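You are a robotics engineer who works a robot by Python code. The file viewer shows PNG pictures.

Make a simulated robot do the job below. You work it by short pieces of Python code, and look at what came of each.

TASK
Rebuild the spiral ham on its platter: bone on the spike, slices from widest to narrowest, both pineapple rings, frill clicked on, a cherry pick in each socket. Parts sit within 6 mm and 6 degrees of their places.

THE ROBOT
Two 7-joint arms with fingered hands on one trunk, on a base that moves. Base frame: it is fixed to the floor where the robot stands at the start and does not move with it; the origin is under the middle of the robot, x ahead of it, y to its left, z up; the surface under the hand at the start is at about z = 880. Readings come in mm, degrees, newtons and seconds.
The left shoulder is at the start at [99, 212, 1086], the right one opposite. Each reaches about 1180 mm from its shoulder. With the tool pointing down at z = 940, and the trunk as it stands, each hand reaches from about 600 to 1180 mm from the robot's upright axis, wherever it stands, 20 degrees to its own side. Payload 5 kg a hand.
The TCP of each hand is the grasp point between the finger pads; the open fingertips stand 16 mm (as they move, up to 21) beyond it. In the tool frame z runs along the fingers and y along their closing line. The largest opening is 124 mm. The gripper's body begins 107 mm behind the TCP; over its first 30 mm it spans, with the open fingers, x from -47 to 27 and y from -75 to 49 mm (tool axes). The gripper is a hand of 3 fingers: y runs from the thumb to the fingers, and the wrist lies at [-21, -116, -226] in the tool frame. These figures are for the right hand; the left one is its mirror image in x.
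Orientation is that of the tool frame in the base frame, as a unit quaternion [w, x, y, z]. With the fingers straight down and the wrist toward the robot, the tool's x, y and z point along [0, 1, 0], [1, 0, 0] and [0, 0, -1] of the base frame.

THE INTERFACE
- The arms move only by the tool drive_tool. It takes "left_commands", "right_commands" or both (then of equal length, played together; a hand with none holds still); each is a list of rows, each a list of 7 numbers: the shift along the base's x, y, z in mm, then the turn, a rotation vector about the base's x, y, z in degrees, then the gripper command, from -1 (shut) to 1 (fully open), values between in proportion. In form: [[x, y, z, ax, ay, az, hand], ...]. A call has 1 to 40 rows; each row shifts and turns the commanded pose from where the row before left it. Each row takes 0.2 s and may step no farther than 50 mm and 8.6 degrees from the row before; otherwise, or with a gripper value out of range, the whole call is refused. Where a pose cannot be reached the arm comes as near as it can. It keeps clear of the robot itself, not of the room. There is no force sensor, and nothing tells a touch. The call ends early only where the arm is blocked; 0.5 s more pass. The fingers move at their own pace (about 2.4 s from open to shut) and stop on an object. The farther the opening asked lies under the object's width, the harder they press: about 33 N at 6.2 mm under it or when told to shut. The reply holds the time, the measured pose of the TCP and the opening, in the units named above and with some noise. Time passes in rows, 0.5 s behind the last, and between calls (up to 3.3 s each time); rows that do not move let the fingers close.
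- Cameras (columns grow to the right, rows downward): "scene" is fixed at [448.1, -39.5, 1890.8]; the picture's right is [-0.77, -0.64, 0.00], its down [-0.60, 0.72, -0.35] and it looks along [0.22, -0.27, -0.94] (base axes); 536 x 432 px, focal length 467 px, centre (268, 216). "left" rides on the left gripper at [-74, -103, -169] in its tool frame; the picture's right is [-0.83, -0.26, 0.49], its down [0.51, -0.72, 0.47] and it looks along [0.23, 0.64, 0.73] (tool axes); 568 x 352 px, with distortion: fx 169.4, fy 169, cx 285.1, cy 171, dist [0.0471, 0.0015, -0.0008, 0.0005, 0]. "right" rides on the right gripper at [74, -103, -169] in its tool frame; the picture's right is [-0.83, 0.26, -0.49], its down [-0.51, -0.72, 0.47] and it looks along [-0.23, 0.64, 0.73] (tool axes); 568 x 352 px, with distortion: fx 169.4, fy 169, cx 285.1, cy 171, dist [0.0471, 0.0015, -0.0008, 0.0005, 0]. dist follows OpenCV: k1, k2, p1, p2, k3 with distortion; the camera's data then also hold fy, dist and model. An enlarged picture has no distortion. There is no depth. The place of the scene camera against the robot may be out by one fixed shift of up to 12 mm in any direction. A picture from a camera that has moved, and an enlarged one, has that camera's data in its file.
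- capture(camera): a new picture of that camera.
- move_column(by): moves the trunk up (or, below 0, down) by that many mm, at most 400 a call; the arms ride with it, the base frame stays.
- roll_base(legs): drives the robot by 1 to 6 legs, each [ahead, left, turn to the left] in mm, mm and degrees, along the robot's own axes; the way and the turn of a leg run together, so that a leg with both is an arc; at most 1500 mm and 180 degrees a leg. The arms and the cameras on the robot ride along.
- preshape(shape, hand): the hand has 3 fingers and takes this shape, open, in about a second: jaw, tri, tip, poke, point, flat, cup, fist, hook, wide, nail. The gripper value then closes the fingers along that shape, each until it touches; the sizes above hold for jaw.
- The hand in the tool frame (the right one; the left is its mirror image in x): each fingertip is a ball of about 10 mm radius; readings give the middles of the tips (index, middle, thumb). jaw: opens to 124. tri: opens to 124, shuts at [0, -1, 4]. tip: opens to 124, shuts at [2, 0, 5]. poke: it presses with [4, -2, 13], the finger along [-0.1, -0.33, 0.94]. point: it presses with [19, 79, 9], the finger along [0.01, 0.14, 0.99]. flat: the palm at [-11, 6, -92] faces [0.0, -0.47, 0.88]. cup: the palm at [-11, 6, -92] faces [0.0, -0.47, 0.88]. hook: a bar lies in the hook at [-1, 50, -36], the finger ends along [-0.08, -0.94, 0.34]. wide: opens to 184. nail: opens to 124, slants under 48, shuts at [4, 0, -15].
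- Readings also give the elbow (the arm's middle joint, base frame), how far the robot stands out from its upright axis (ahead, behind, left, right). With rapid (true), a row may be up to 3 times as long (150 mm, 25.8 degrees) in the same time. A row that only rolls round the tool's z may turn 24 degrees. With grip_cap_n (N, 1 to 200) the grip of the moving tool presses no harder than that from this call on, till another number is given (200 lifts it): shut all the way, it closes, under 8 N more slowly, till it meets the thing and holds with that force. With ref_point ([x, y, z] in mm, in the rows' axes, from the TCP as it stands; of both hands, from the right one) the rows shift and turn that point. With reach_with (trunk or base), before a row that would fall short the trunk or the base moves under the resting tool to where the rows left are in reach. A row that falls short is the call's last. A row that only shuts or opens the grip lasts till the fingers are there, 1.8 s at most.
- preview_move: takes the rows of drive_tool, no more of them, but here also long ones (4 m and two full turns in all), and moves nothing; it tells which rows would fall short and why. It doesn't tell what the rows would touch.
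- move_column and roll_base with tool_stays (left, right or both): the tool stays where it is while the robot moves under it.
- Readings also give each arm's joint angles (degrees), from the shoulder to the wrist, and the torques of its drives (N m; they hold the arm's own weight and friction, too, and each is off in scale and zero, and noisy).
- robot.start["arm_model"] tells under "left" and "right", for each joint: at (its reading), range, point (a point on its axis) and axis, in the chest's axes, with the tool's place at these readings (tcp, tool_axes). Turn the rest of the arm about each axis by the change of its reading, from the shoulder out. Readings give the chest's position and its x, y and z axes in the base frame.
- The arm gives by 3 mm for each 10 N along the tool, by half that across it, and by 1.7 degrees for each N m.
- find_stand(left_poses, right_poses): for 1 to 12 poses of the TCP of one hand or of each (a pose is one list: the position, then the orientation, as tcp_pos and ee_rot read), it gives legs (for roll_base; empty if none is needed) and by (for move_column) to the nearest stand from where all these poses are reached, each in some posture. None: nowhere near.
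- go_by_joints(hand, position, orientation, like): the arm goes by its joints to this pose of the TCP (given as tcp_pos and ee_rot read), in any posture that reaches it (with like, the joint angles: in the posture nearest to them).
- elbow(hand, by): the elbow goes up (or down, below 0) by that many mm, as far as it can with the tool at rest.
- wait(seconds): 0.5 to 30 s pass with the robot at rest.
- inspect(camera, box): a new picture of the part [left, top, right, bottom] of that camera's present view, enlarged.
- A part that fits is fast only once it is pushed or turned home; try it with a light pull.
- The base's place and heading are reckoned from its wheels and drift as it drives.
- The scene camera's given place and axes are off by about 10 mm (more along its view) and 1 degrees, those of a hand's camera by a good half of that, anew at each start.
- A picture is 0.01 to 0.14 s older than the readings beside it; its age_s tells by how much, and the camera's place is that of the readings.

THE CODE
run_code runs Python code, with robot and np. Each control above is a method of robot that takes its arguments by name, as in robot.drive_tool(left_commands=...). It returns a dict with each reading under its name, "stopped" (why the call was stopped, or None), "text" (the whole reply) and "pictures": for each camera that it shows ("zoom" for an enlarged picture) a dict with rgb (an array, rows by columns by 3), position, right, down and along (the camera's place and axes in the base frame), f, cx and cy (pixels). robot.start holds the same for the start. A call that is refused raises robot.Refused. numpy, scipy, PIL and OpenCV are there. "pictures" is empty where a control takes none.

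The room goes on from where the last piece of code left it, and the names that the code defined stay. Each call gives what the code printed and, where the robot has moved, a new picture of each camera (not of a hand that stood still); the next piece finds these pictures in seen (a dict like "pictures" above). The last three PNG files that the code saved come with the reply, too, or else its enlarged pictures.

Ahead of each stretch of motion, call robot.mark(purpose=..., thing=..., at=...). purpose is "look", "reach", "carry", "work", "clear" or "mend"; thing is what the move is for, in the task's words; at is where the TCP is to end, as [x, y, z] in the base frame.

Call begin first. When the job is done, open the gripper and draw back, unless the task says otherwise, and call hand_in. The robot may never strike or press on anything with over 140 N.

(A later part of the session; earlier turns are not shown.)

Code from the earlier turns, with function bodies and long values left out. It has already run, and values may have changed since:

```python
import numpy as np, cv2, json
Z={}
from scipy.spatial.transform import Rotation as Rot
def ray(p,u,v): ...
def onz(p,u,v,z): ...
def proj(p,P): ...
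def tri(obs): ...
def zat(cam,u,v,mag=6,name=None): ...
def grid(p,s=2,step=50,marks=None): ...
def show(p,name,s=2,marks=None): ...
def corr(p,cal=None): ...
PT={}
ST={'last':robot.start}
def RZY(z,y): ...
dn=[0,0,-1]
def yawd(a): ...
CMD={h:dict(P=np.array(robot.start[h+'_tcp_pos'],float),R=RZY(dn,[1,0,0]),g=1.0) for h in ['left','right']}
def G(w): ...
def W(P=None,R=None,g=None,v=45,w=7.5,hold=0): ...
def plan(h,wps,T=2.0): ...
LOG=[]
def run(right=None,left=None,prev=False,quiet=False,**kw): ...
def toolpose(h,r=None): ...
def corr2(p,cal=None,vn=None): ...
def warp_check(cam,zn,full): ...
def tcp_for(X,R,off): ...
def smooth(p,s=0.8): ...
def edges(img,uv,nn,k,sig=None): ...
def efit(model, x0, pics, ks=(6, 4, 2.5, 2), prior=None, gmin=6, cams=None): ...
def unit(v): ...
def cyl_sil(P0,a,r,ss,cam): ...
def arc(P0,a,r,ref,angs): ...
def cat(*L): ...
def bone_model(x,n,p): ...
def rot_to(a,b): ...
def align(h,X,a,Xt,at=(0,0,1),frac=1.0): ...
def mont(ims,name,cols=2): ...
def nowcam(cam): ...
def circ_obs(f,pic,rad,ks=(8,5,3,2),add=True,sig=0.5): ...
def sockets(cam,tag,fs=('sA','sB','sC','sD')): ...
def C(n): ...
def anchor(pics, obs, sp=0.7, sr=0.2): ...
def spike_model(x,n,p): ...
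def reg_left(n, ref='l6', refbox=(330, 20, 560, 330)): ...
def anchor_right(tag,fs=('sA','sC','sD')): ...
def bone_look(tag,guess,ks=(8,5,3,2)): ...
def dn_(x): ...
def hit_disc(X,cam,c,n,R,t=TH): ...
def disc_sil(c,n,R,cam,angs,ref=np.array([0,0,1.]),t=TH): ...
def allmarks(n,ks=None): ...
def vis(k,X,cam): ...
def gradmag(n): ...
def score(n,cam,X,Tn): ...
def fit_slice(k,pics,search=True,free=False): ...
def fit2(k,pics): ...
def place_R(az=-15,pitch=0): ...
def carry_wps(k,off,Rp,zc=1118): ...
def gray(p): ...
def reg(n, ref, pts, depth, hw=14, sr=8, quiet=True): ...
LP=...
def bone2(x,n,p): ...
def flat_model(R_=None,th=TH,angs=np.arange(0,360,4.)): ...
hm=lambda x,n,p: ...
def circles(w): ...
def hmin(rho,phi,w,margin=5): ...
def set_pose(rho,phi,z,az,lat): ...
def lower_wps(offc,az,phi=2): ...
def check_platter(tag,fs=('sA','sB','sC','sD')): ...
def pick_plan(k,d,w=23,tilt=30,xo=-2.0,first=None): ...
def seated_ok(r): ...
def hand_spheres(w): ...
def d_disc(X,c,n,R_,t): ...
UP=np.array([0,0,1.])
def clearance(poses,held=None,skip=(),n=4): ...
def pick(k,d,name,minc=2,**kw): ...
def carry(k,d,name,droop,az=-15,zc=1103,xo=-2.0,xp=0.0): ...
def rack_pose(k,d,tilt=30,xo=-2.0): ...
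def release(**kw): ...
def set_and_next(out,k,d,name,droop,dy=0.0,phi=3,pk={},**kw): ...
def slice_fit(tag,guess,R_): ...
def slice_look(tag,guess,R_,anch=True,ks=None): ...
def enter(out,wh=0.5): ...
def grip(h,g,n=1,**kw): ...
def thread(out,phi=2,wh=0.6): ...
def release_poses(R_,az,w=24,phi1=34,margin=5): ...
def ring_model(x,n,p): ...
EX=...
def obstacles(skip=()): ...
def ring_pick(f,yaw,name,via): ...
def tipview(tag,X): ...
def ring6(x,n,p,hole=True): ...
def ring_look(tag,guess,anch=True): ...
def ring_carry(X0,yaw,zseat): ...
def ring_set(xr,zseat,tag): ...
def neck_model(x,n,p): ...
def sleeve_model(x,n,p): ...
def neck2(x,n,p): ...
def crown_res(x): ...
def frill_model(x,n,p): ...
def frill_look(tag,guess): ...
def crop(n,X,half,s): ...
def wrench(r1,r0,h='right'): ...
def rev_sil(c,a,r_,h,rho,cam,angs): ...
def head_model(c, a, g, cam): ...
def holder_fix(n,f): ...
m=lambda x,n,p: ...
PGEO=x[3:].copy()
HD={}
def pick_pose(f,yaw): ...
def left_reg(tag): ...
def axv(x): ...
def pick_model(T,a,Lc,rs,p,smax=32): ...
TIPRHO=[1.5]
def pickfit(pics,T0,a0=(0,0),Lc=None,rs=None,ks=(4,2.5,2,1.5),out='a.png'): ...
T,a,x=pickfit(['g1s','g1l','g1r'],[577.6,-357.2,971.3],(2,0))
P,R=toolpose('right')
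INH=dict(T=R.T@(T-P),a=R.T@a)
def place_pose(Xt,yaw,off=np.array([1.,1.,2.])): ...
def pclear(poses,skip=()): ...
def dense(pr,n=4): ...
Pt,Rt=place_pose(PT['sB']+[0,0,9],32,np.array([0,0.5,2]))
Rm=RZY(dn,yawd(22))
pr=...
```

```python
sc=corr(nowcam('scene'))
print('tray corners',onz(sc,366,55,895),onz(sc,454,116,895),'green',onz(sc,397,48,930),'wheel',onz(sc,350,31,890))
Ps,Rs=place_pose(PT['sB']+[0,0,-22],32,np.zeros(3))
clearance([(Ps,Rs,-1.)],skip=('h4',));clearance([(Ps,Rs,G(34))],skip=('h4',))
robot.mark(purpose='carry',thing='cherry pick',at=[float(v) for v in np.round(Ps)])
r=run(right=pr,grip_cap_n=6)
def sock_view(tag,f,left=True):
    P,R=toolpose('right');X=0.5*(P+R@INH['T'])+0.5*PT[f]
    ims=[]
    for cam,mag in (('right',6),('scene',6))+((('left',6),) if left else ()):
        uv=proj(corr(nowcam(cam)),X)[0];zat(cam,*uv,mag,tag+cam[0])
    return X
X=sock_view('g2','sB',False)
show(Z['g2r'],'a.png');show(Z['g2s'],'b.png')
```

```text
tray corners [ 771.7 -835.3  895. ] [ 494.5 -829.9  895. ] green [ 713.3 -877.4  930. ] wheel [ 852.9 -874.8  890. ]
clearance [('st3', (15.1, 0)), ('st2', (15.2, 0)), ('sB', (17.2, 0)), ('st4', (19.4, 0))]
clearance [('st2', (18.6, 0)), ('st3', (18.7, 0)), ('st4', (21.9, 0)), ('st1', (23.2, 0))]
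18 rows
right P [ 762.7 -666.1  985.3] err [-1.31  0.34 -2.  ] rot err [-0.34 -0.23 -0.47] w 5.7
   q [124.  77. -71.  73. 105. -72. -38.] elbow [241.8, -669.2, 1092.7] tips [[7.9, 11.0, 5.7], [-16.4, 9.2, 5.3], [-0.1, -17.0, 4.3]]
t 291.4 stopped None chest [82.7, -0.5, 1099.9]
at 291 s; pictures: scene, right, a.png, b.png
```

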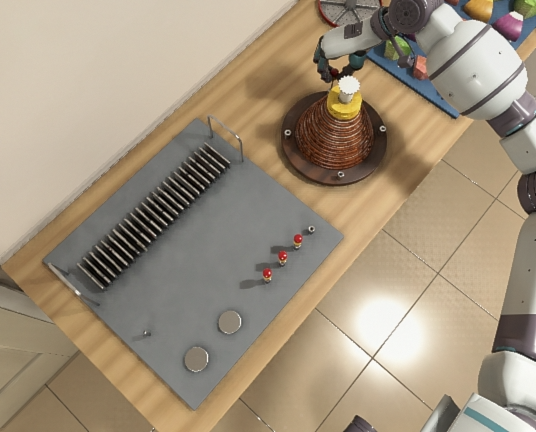

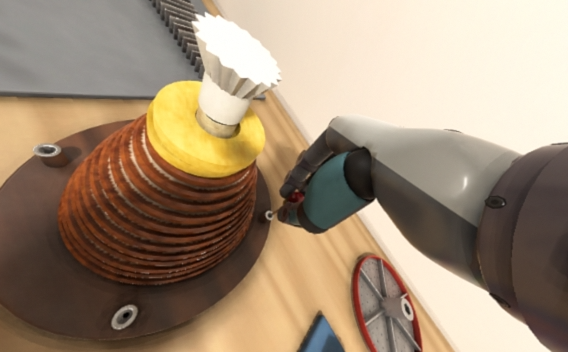

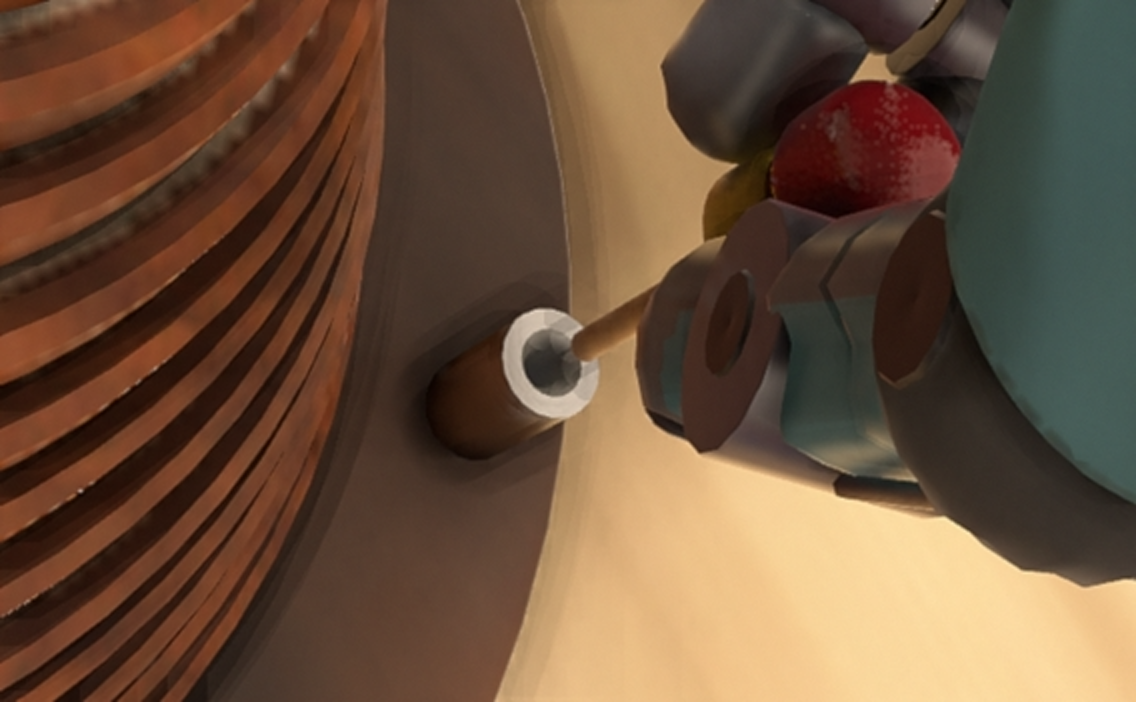

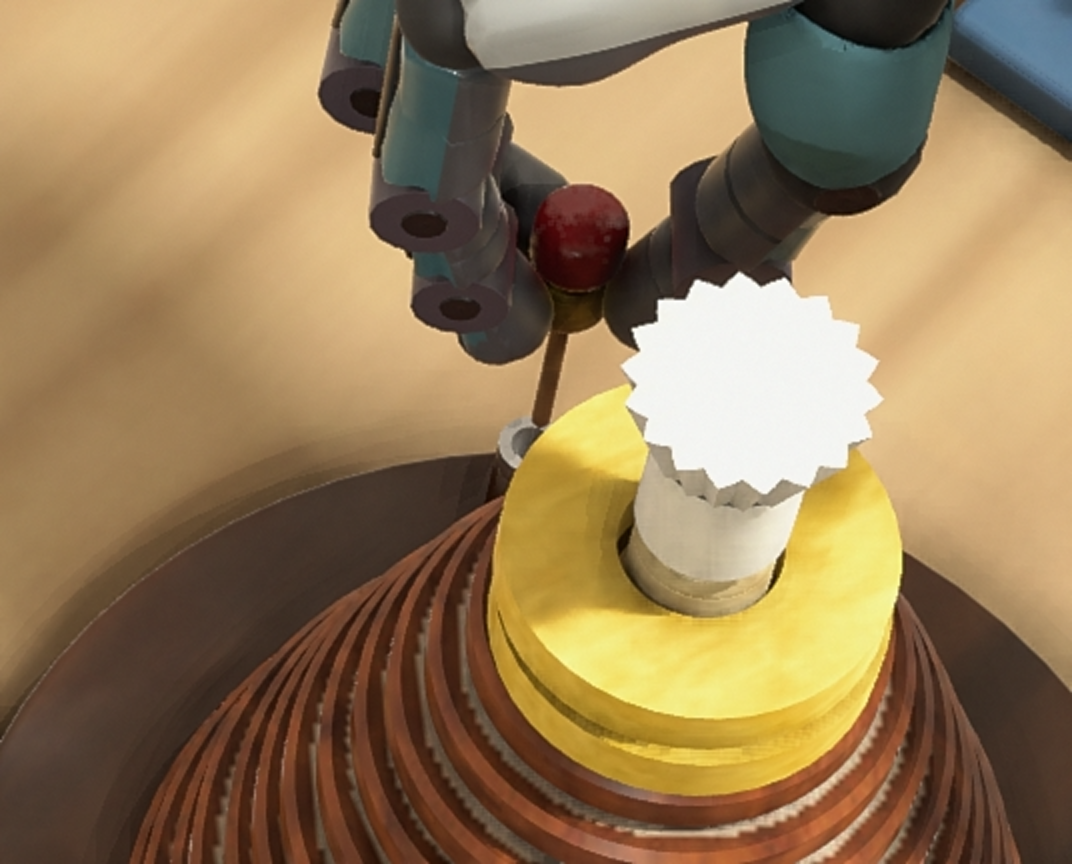

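```python
anchor_right('g2',('sB','sC','sD'))
def sock_fit(f,pics,out='b.png'):
    X0=PT[f]
    m=lambda x,n,p: arc(np.array([x[0],x[1],X0[2]]),UP,7.05,np.array([1.,0,0]),np.arange(0,360,10))
    for n in pics:
        xx,info=efit(m,X0[:2],[n],ks=(3,2,1.5));print(n,'socket',xx-X0[:2],info)
sock_fit('sB',['g2r','g2s'])
P,R=toolpose('right');T0=P+R@INH['T'];a0=R@INH['a'];print('expected',T0,np.degrees(a0[:2]))
T,a,x=pickfit(['g2s','g2r'],T0,a0[:2]*100,Lc=61.2,rs=1.85)
print('tip - socket',T-PT['sB'])
show(Z['g2s'],'b.png',marks=[proj(C('g2s'),arc(PT['sB'],UP,7.05,np.array([1.,0,0]),np.arange(0,360,30))[0]),proj(C('g2s'),PT['sB']+np.outer(np.arange(0,60,4),UP))])
show(Z['g2r'],'c.png',marks=[proj(C('g2r'),arc(PT['sB'],UP,7.05,np.array([1.,0,0]),np.arange(0,360,30))[0]),proj(C('g2r'),PT['sB']+np.outer(np.arange(0,60,4),UP))])
```

```text
sB rg2_sB offset [-0.2  0.3] r 6.97 (34, 36, 0.04) score 96
sC rg2_sC offset [-0.7 -0.3] r 6.86 (19, 36, 0.08) score 79
sD rg2_sD offset [0.4 0.6] r 7.05 (33, 36, 0.13) score 118
anchor right [-0.1   0.12  0.31 -0.02 -0.01 -0.24] res [-0.06 -0.25  0.18 -0.06 -0.08  0.97]
g2r socket [-0.1 -0.3] {'g2r': (34, 36, 0.07)}
g2s socket [ 0.1 -0.1] {'g2s': (17, 36, 0.09)}
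expected [ 764.6 -668.3  933. ] [-0.2  0.3]
tip [ 765.52 -669.34  931.31] tilt deg [0.71 0.24] Lc,rs [61.15  1.85] {'g2s': (83, 99, 0.1), 'g2r': (66, 99, 0.07)}
 in tool: tip [-1.59 -0.77 54.13] cherry [-4.76  1.68 -6.89]
tip - socket [-0.2 -0.5  7.3]
at 291 s; pictures: a.png, b.png, c.png
```

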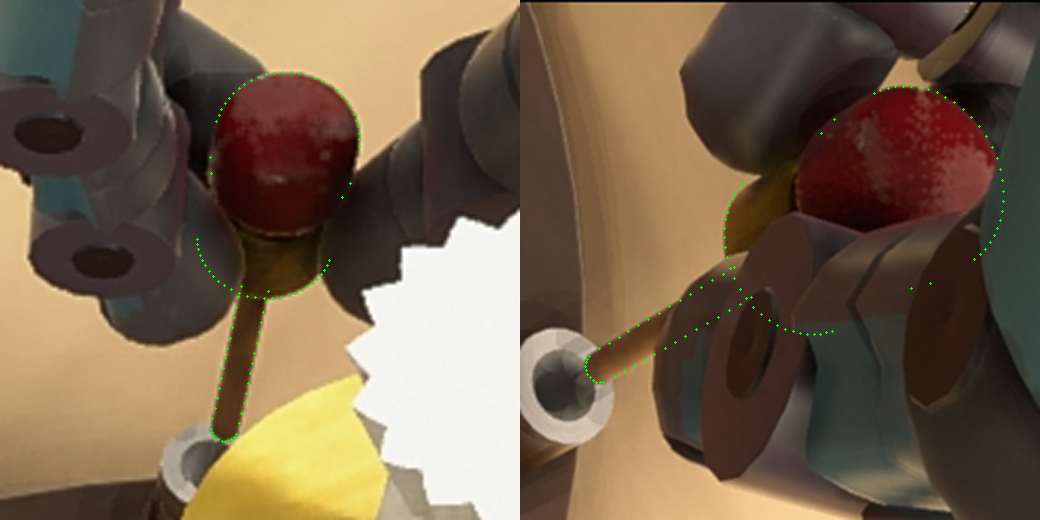

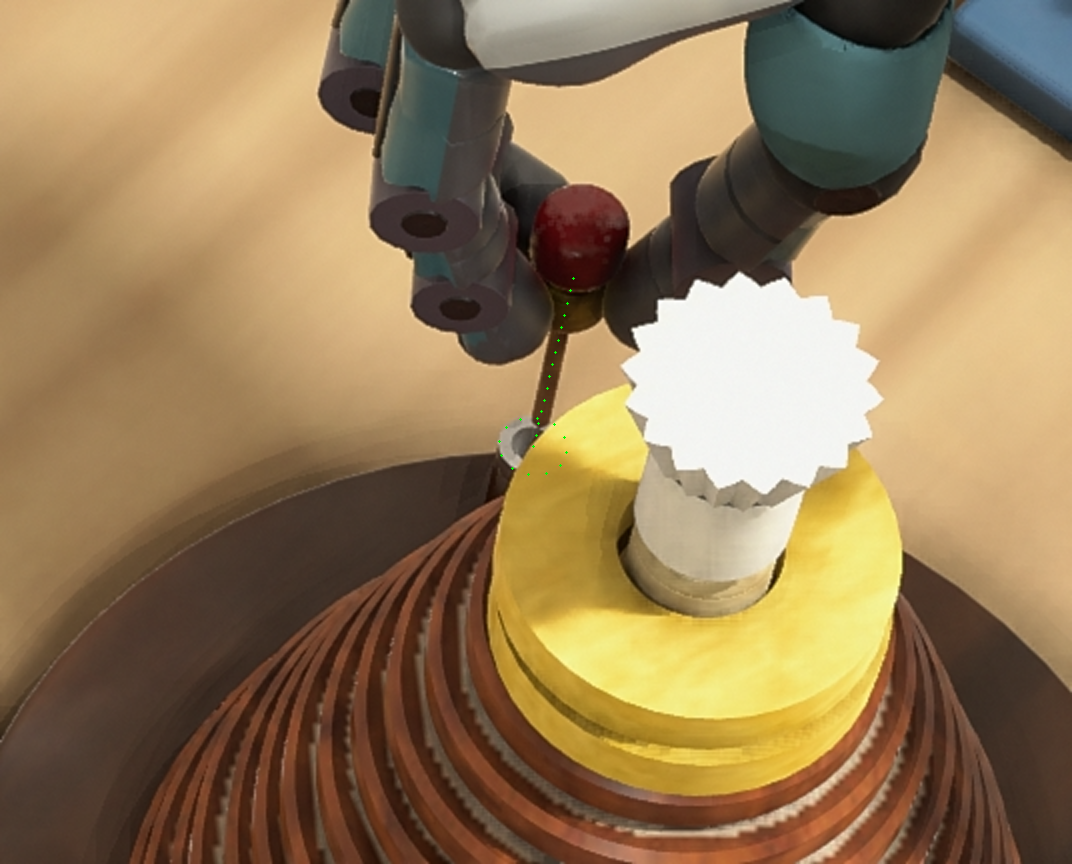

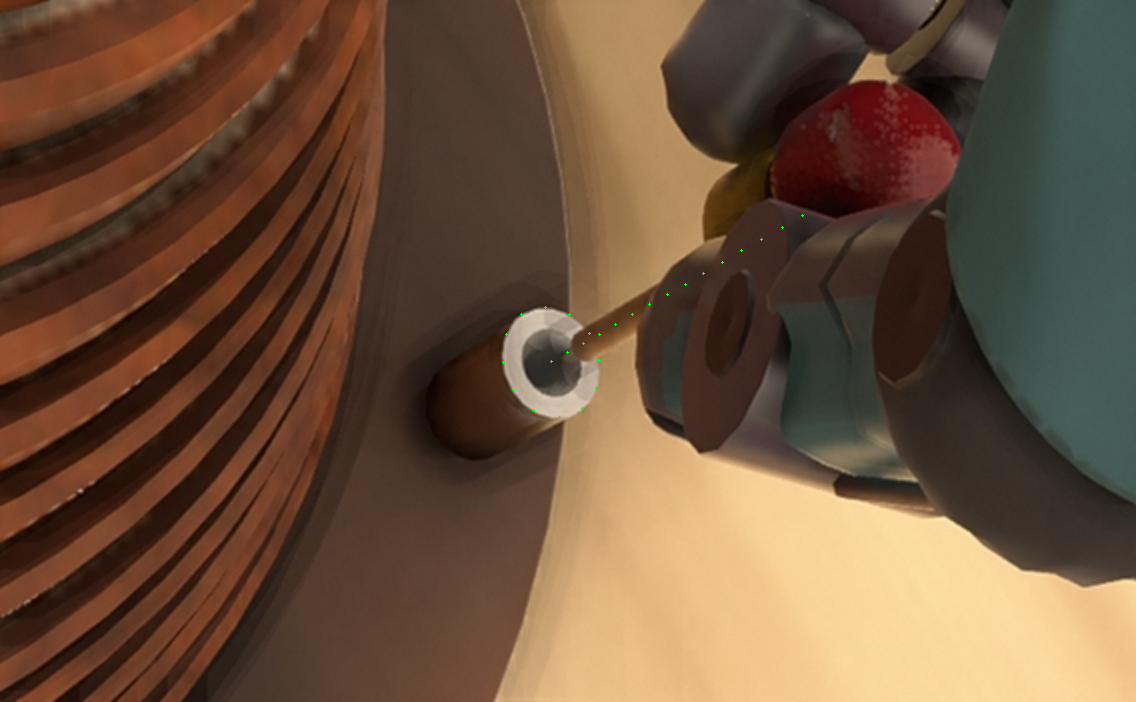

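```python
c=CMD['right'];P0=c['P'].copy();R0=c['R'].copy()
d=PT['sB']-T;d[2]=0
pr=[(P0+d*min(1,(i+1)/2)+[0,0,-dz],R0,-1.) for i,dz in enumerate((3,7,12,18,24,28))]
r0=ST['last']
r=run(right=pr,grip_cap_n=6)
X=sock_view('g3','sB',False)
anchor_right('g3',('sD','sC'))
P,R=toolpose('right')
T,a,x=pickfit(['g3s','g3r'],T+d+[0,0,-28],a[:2]*100,Lc=61.2,rs=1.85)
print('tip - socket',T-PT['sB'],'cherry',T+61.2*a)
show(Z['g3r'],'b.png');show(Z['g3s'],'c.png')
```

```text
6 rows
right P [ 764.  -666.5  956.7] err [-0.23 -0.6  -2.6 ] rot err [-0.34 -0.23 -0.47] w 5.7
   q [121.  77. -73.  74. 106. -69. -39.] elbow [237.4, -670.9, 1093.5] tips [[7.9, 11.0, 5.7], [-16.4, 9.2, 5.3], [-0.1, -17.0, 4.3]]
t 293.1 stopped None chest [82.1, 0.1, 1103.2]
sD rg3_sD offset [1.3 0.3] r 7.04 (29, 36, 0.12) score 117
sC rg3_sC offset [ 0.2 -1. ] r 6.98 (18, 36, 0.12) score 72
anchor right [-0.52 -0.33  1.29  0.02  0.17 -0.37] res [-0.01  0.1   0.03 -0.09]
tip [ 766.22 -669.54  903.13] tilt deg [ 0.7  -0.12] Lc,rs [61.2   1.85] {'g3s': (54, 99, 0.16), 'g3r': (34, 99, 0.21)}
 in tool: tip [-1.13 -1.17 53.67] cherry [-4.62  1.07 -7.39]
tip - socket [  0.5  -0.7 -20.8] cherry [ 767.  -669.7  964.3]
at 293 s; pictures: scene, right, a.png, b.png, c.png
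```

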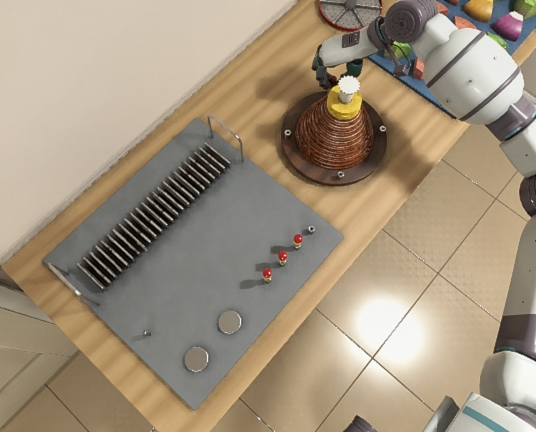

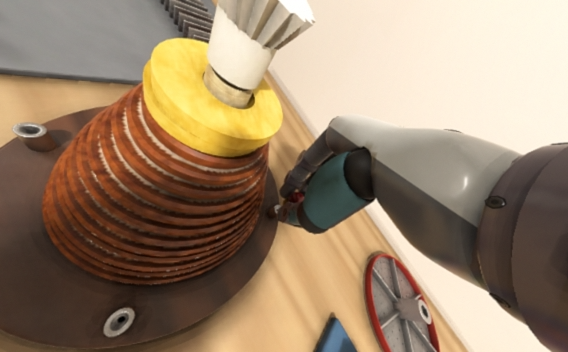

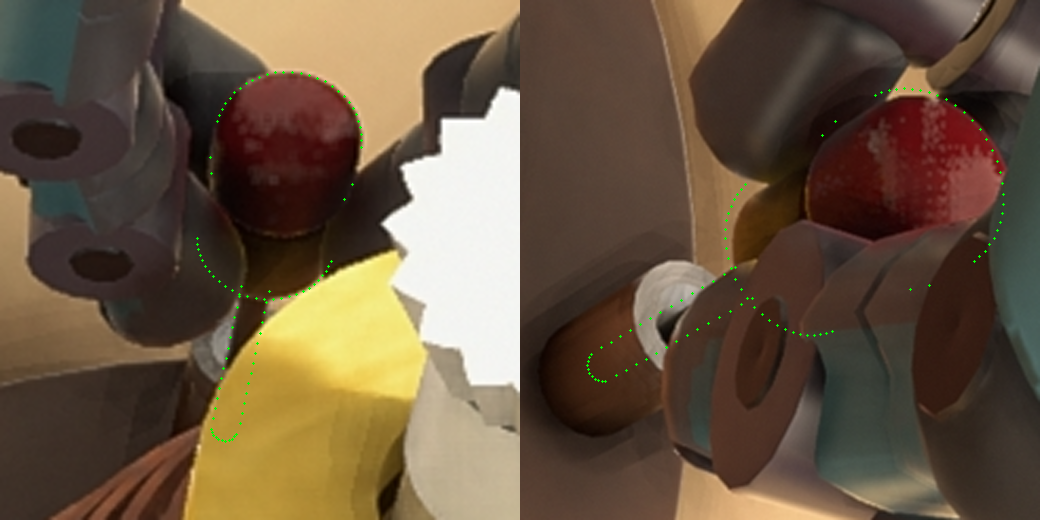

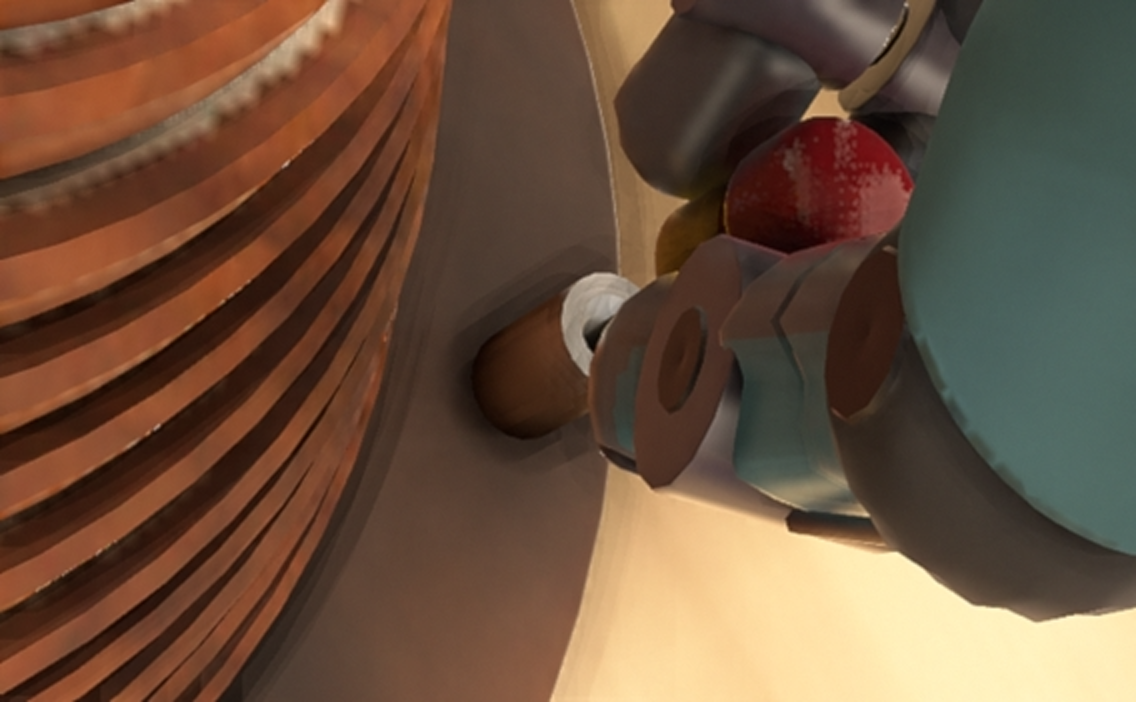

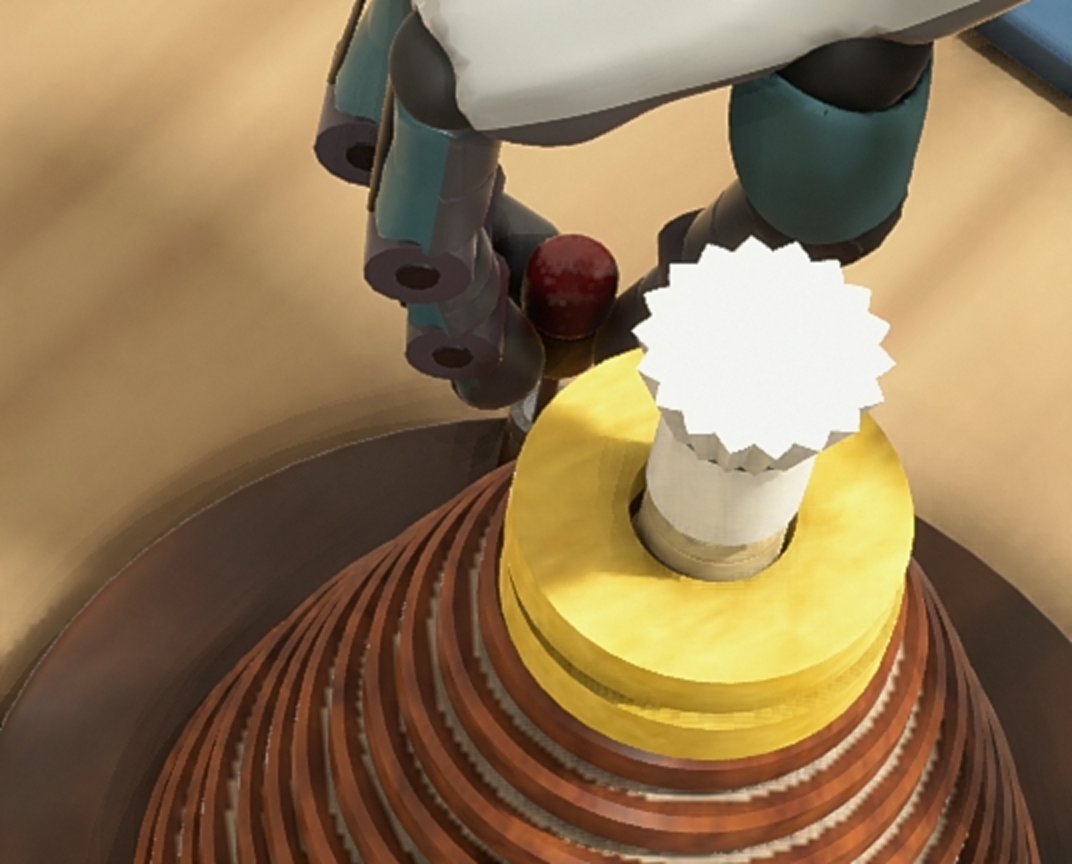

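```python
c=CMD['right'];P0=c['P'].copy();R0=c['R'].copy();z0=toolpose('right')[0][2]
r=run(right=[(P0+[0,0,-2.5],R0,-1.)],grip_cap_n=6)
print('went down',z0-r['right_tcp_pos'][2])
EX['pB']=(PT['sB']+[0,0,33],UP,10.,28.)
Pp,Rp,Xp=pick_pose('h3',15);Pp=Pp+2.0*Rp[:,1]+[0,0,2.0];print(Pp)
go=G(38);P1=CMD['right']['P'].copy()
pr=plan('right',[W(P1+[0,0,45],R0,go,v=22),W([785,-620,1060],RZY(dn,yawd(30)),v=35),W([785,-550,1075],RZY(dn,yawd(27)),v=40),W([690,-440,1065],RZY(dn,yawd(21)),v=42),W(Pp+[0,0,62],Rp,v=40),W(Pp+[0,0,22],Rp,v=22),W(Pp,Rp,v=12)],2.0)
pr=[(p[0],p[1],go) for p in pr]
clearance(dense(pr),skip=('h4','h3','pB'),n=5);clearance(dense(pr)[12:],skip=('h4','h3'),n=5)
_=run(right=pr,prev=True)
for p in pr: print(np.round(p[0]))
```

```text
1 rows
right P [ 764.9 -666.6  954.7] err [ 0.67 -0.7  -2.1 ] rot err [-0.29 -0.38 -0.47] w 5.8
   q [121.  77. -73.  74. 106. -69. -39.] elbow [236.3, -670.6, 1092.9] tips [[7.9, 11.0, 5.7], [-16.4, 9.2, 5.3], [-0.1, -17.0, 4.3]]
t 293.5 stopped None chest [81.9, 0.2, 1103.2]
went down 2.0
[ 581.  -305.2  945.4]
clearance [('st3', (16.2, 0)), ('st2', (17.9, 0)), ('frillon', (18.4, 29)), ('h2', (19.0, 79)), ('st4', (19.7, 0))]
clearance [('frillon', (18.4, 17)), ('h2', (19.0, 67)), ('ring2', (23.1, 17)), ('pB', (25.6, 0)), ('ring1', (28.3, 17))]
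20 rows; every row is in reach
right fingertips at the last pose, as now bent (base frame): [[591.0, -295.0, 938.0], [594.0, -319.0, 937.0], [565.0, -310.0, 939.0]]
[ 764. -666.  962.]
[ 764. -666.  978.]
[ 766. -661. 1001.]
[ 773. -647. 1026.]
[ 781. -624. 1050.]
[ 785. -593. 1065.]
[ 780. -556. 1072.]
[ 761. -523. 1072.]
[ 735. -492. 1070.]
[ 708. -460. 1066.]
[ 682. -430. 1060.]
[ 658. -401. 1048.]
[ 635. -372. 1036.]
[ 611. -343. 1023.]
[ 591. -318. 1010.]
[ 582. -306.  992.]
[ 581. -305.  972.]
[ 581. -305.  957.]
[ 581. -305.  949.]
[ 581. -305.  945.]
at 293 s; pictures: scene
```

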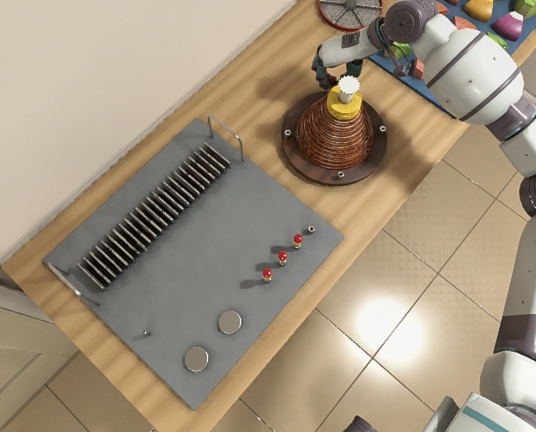

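```python
robot.mark(purpose='clear',thing='cherry pick',at=[float(v) for v in np.round(P1+[0,0,45])])
pr=plan('right',[W(P1+[0,0,45],R0,go,v=22),W([789,-622,1060],RZY(dn,yawd(30)),v=35),W([792,-548,1075],RZY(dn,yawd(27)),v=40),W([690,-435,1065],RZY(dn,yawd(21)),v=42),W(Pp+[0,0,62],Rp,v=40),W(Pp+[0,0,22],Rp,v=22),W(Pp,Rp,v=12)],2.0)
pr=[(p[0],p[1],go) for p in pr]
r=run(right=[(P1,R0,go)],grip_cap_n=6)
if r['right_gripper_width']>28:
    robot.mark(purpose='reach',thing='cherry pick',at=[float(v) for v in np.round(Pp)])
    r=run(right=pr)
    tipview('h3a',Xp)
    zat('scene',*proj(corr(nowcam('scene')),PT['sB']+[0,0,30])[0],6,'sBa');show(Z['sBa'],'b.png',marks=[proj(C('sBa'),PT['sB']+np.outer(np.arange(0,44,4),UP))])
    zat('scene',*proj(corr(nowcam('scene')),Xp)[0],6,'h3s');show(Z['h3s'],'c.png')
```

```text
1 rows
right P [ 764.8 -666.6  954.4] err [ 0.57 -0.7  -2.4 ] rot err [-0.29 -0.38 -0.47] w 36.8
   q [121.  77. -73.  74. 106. -69. -39.] elbow [236.3, -670.6, 1092.9] tips [[8.2, 28.4, 5.0], [-15.8, 27.8, 5.3], [0.0, -31.3, 4.3]]
t 295.0 stopped None chest [81.9, 0.2, 1103.2]
20 rows
right P [ 581.6 -306.7  942.1] err [ 0.58 -1.47 -3.34] rot err [-0.42 -0.55 -0.05] w 37.9
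   q [121.  84. -73. 136.  74. -70.  41.] elbow [182.4, -685.0, 1094.1] tips [[8.5, 29.1, 5.3], [-15.8, 27.8, 5.3], [0.0, -30.1, 4.0]]
t 299.4 stopped None chest [81.5, 0.9, 1104.6]
tips rel [[ 27.7  17.8  -2. ]
 [ 32.7  -6.   -1.8]
 [-27.4  -5.7  -1.1]]
at 299 s; pictures: scene, right, a.png, b.png, c.png
```

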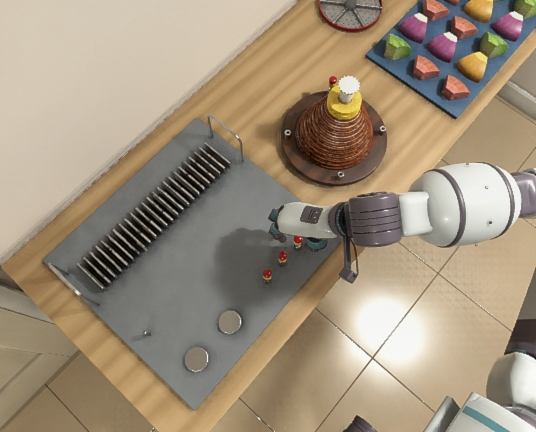

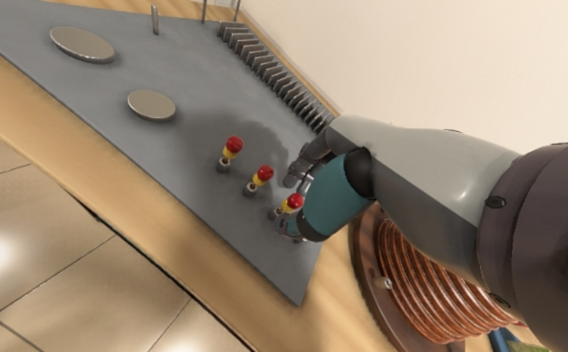

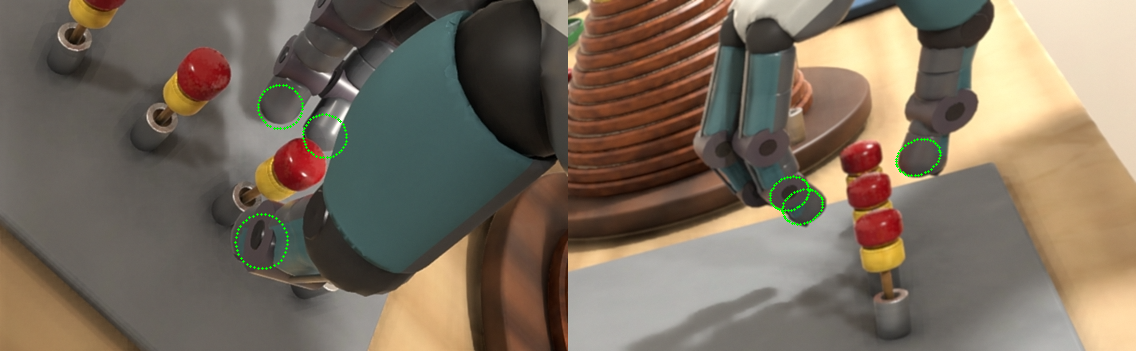

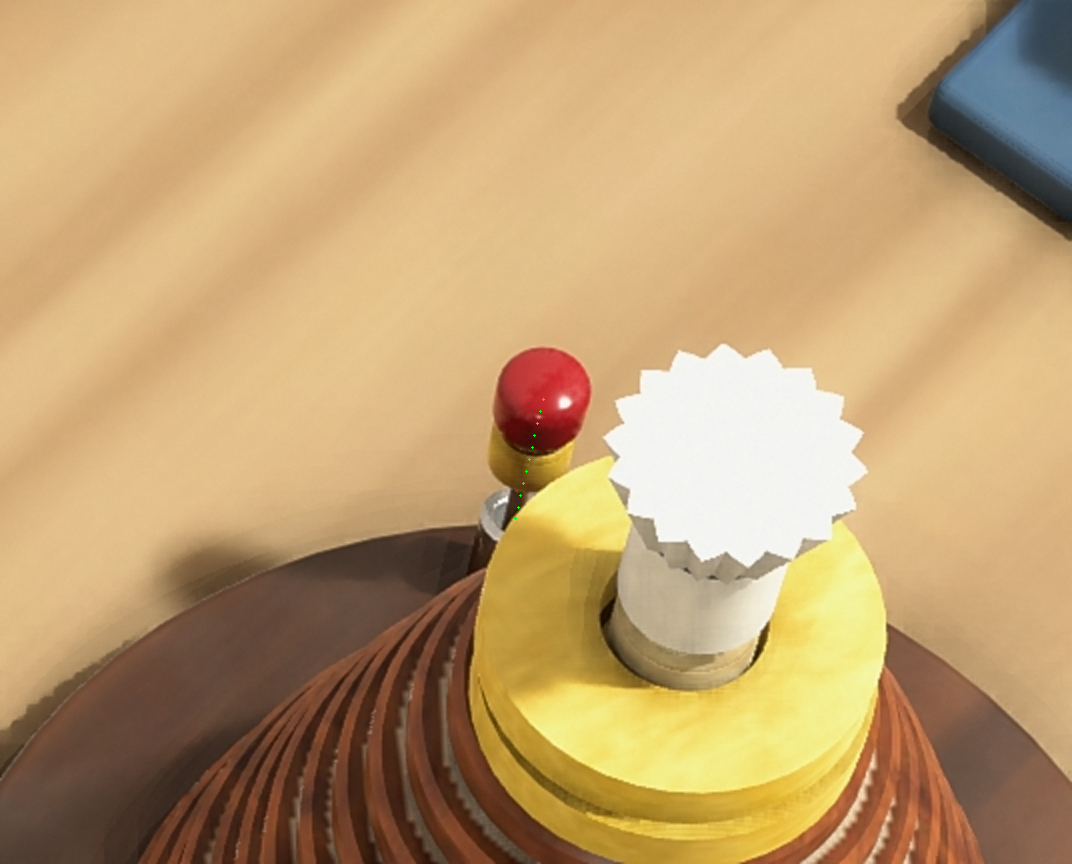

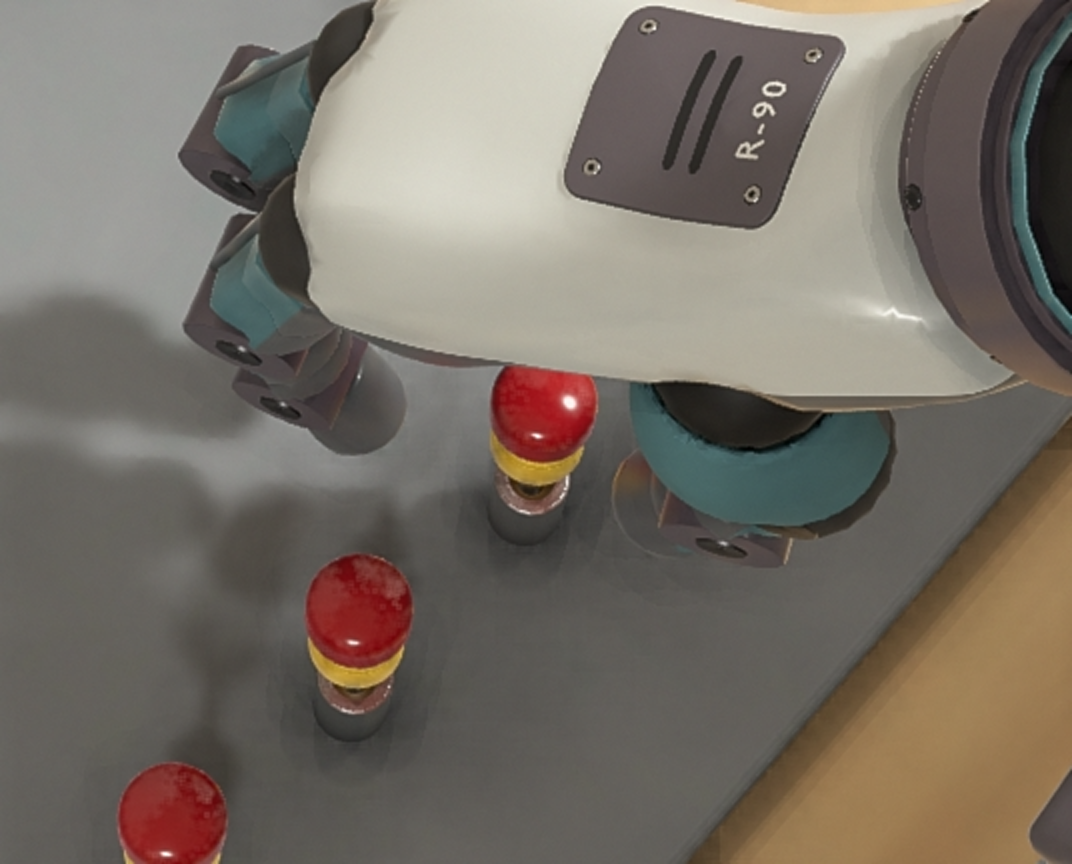

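```python
def pick_in_holder(tag,f,pics):
    B=PT[f]+[0,0,-21.4]
    m=lambda x,n,p: cat(head_model(np.array([x[0],x[1],x[2]]),unit(np.array([x[0],x[1],x[2]])-B),PGEO,p['position']))
    x,info=efit(m,HD[f],pics,ks=(7,4,2.5,2))
    P,R=toolpose('right');a=unit(x-B)
    print('cherry',x,info,'chunk in tool',R.T@(x-14.1*a-P))
    mont([grid(Z[n],1,marks=[proj(C(n),m(x,n,C(n))[0])]) for n in pics],'a.png')
    return R.T@(x-14.1*a-P)
ch=pick_in_holder('h3a','h3',['rh3a','h3s'])
print([ (l['right_tcp_pos'],l['right_fingertips']) for l in LOG[-8:-5]])
```

```text
cherry [ 580.  -307.8  952.2] {'rh3a': (57, 60, 0.17), 'h3s': (22, 60, 0.59)} chunk in tool [-0.6 -2.3  4. ]
[([575.6, -357.8, 943.6], [[7.8, 28.5, 5.7], [-15.6, 29.5, 4.2], [0.2, -29.9, 4.4]]), ([578.8, -355.8, 943.2], [[8.7, 11.6, 5.7], [-15.2, 9.3, 5.0], [0.1, -19.1, 3.5]]), ([578.2, -356.1, 1023.0], [[8.7, 11.6, 5.7], [-16.6, 8.4, 5.5], [0.1, -17.5, 3.2]])]
at 299 s; pictures: a.png
```

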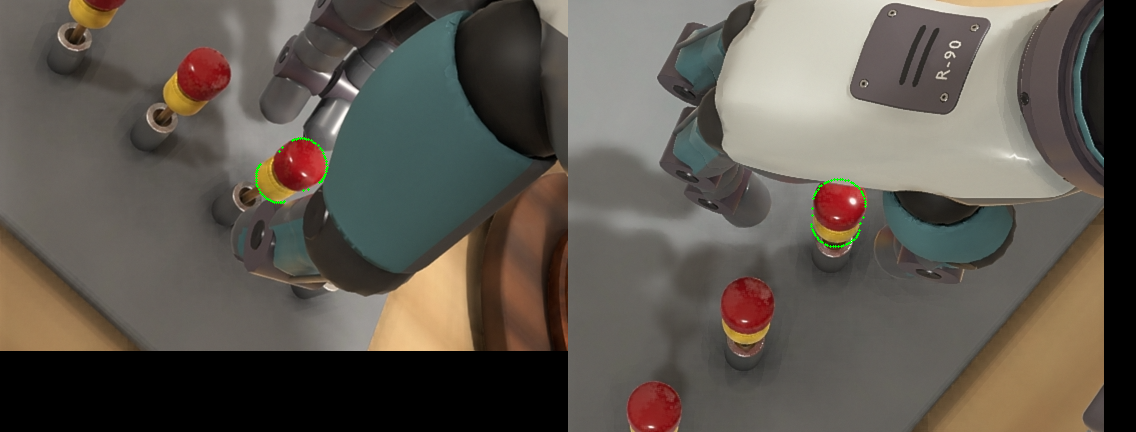

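```python
def take(ch,tgt=(-3.3,-1.0,5.0)):
    c=CMD['right'];R0=c['R'].copy();P0=c['P']+R0@(ch-np.array(tgt))
    r=run(right=[(P0,R0,G(30)),(P0,R0,-1.)],grip_cap_n=6)
    return r
r=take(ch)
P0=CMD['right']['P'].copy();R0=CMD['right']['R'].copy()
print(r['right_fingertips'])
P,R=toolpose('right');X=P+R@[-3.5,-2,20]
for cam,mag in (('scene',6),('right',4)):
    uv=proj(corr(nowcam(cam)),X)[0]
    zat(cam,*uv,mag,'g4'+cam[0])
show(Z['g4s'],'a.png');show(Z['g4r'],'b.png')
```

```text
2 rows
right P [ 580.2 -303.8  943.6] err [ 1.12 -0.87 -2.84] rot err [-0.42 -0.55 -0.05] w 9.6
   q [121.  84. -73. 137.  74. -70.  41.] elbow [182.5, -685.1, 1095.8] tips [[8.0, 8.7, 4.3], [-16.5, 13.1, 4.2], [-0.7, -16.8, 3.3]]
t 301.5 stopped None chest [81.4, 0.9, 1104.6]
[[8.0, 8.7, 4.3], [-16.5, 13.1, 4.2], [-0.7, -16.8, 3.3]]
at 301 s; pictures: scene, right, a.png, b.png
```

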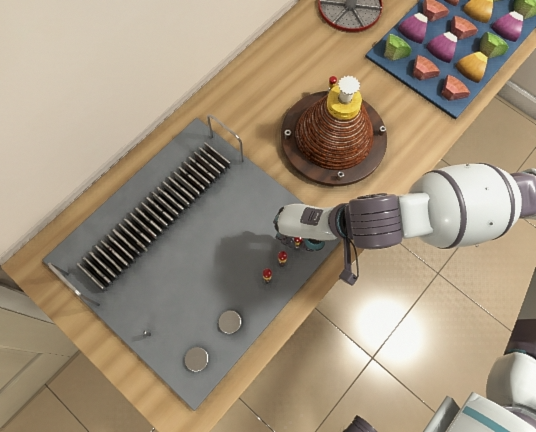

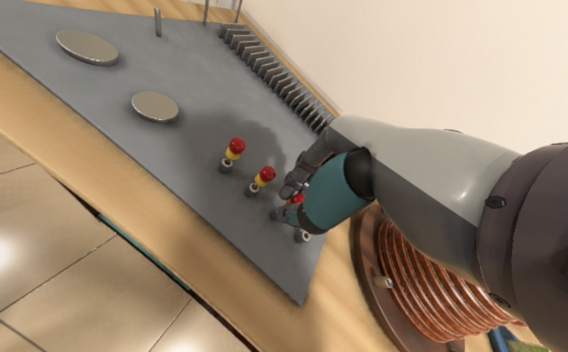

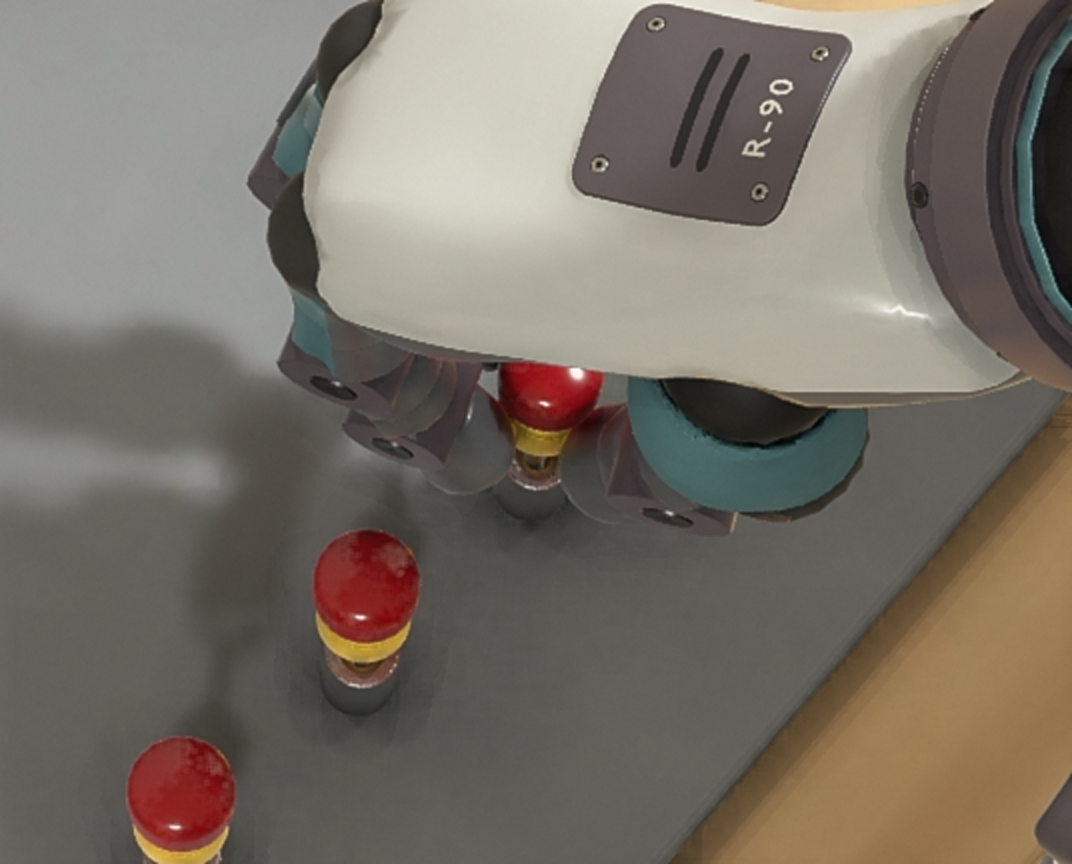

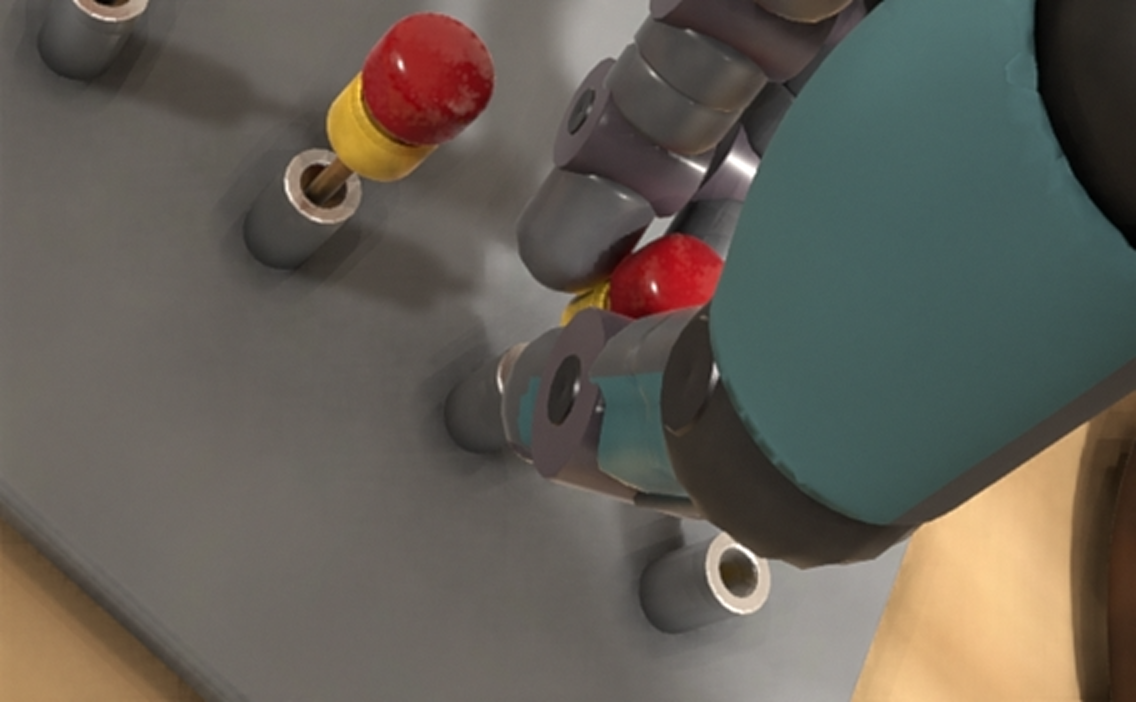

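```python
robot.mark(purpose='carry',thing='cherry pick',at=[770,-507,955])
pr=[(P0+d,R0,-1.) for d in np.array([[0,0,6],[0,0,14],[0,0,24],[0,0,38],[3,-4,55],[9,-12,69],[14,-19,75]],float)]
r=run(right=pr,grip_cap_n=6)
def inhand(tag,anch,pics='slr'):
    P,R=toolpose('right');X=P+R@[-3.5,-2,20]
    for cam,mag in (('scene',6),('left',6),('right',4)):
        zat(cam,*proj(corr(nowcam(cam)),X)[0],mag,tag+cam[0])
    anchor_right(tag,anch);left_reg(tag)
    show(Z[tag+'s'],'a.png');show(Z[tag+'l'],'b.png');show(Z[tag+'r'],'c.png')
inhand('g5',('h4','h3','sD'))
```

```text
7 rows
right P [ 593.2 -322.6 1019.6] err [ 0.12 -0.67 -1.84] rot err [-0.19 -0.43 -0.14] w 6.7
   q [126.  82. -66. 131.  84. -78.  36.] elbow [202.3, -677.0, 1100.1] tips [[8.8, 8.3, 4.7], [-14.6, 11.3, 5.7], [0.7, -16.8, 4.4]]
t 303.3 stopped None chest [83.7, 0.4, 1097.9]
h4 rg5_h4 offset [ 1.7 -0.6] r 7.0 (36, 36, 0.04) score 97
h3 rg5_h3 offset [ 1.5 -0.5] r 7.01 (36, 36, 0.05) score 94
anchor right [-0.36  0.14 -0.09  0.09  0.2  -0.06] res [-0.03  0.08  0.01 -0.07]
reg lrg5 6 9 [4.9 1.3]
at 303 s; pictures: scene, right, a.png, b.png, c.png
```

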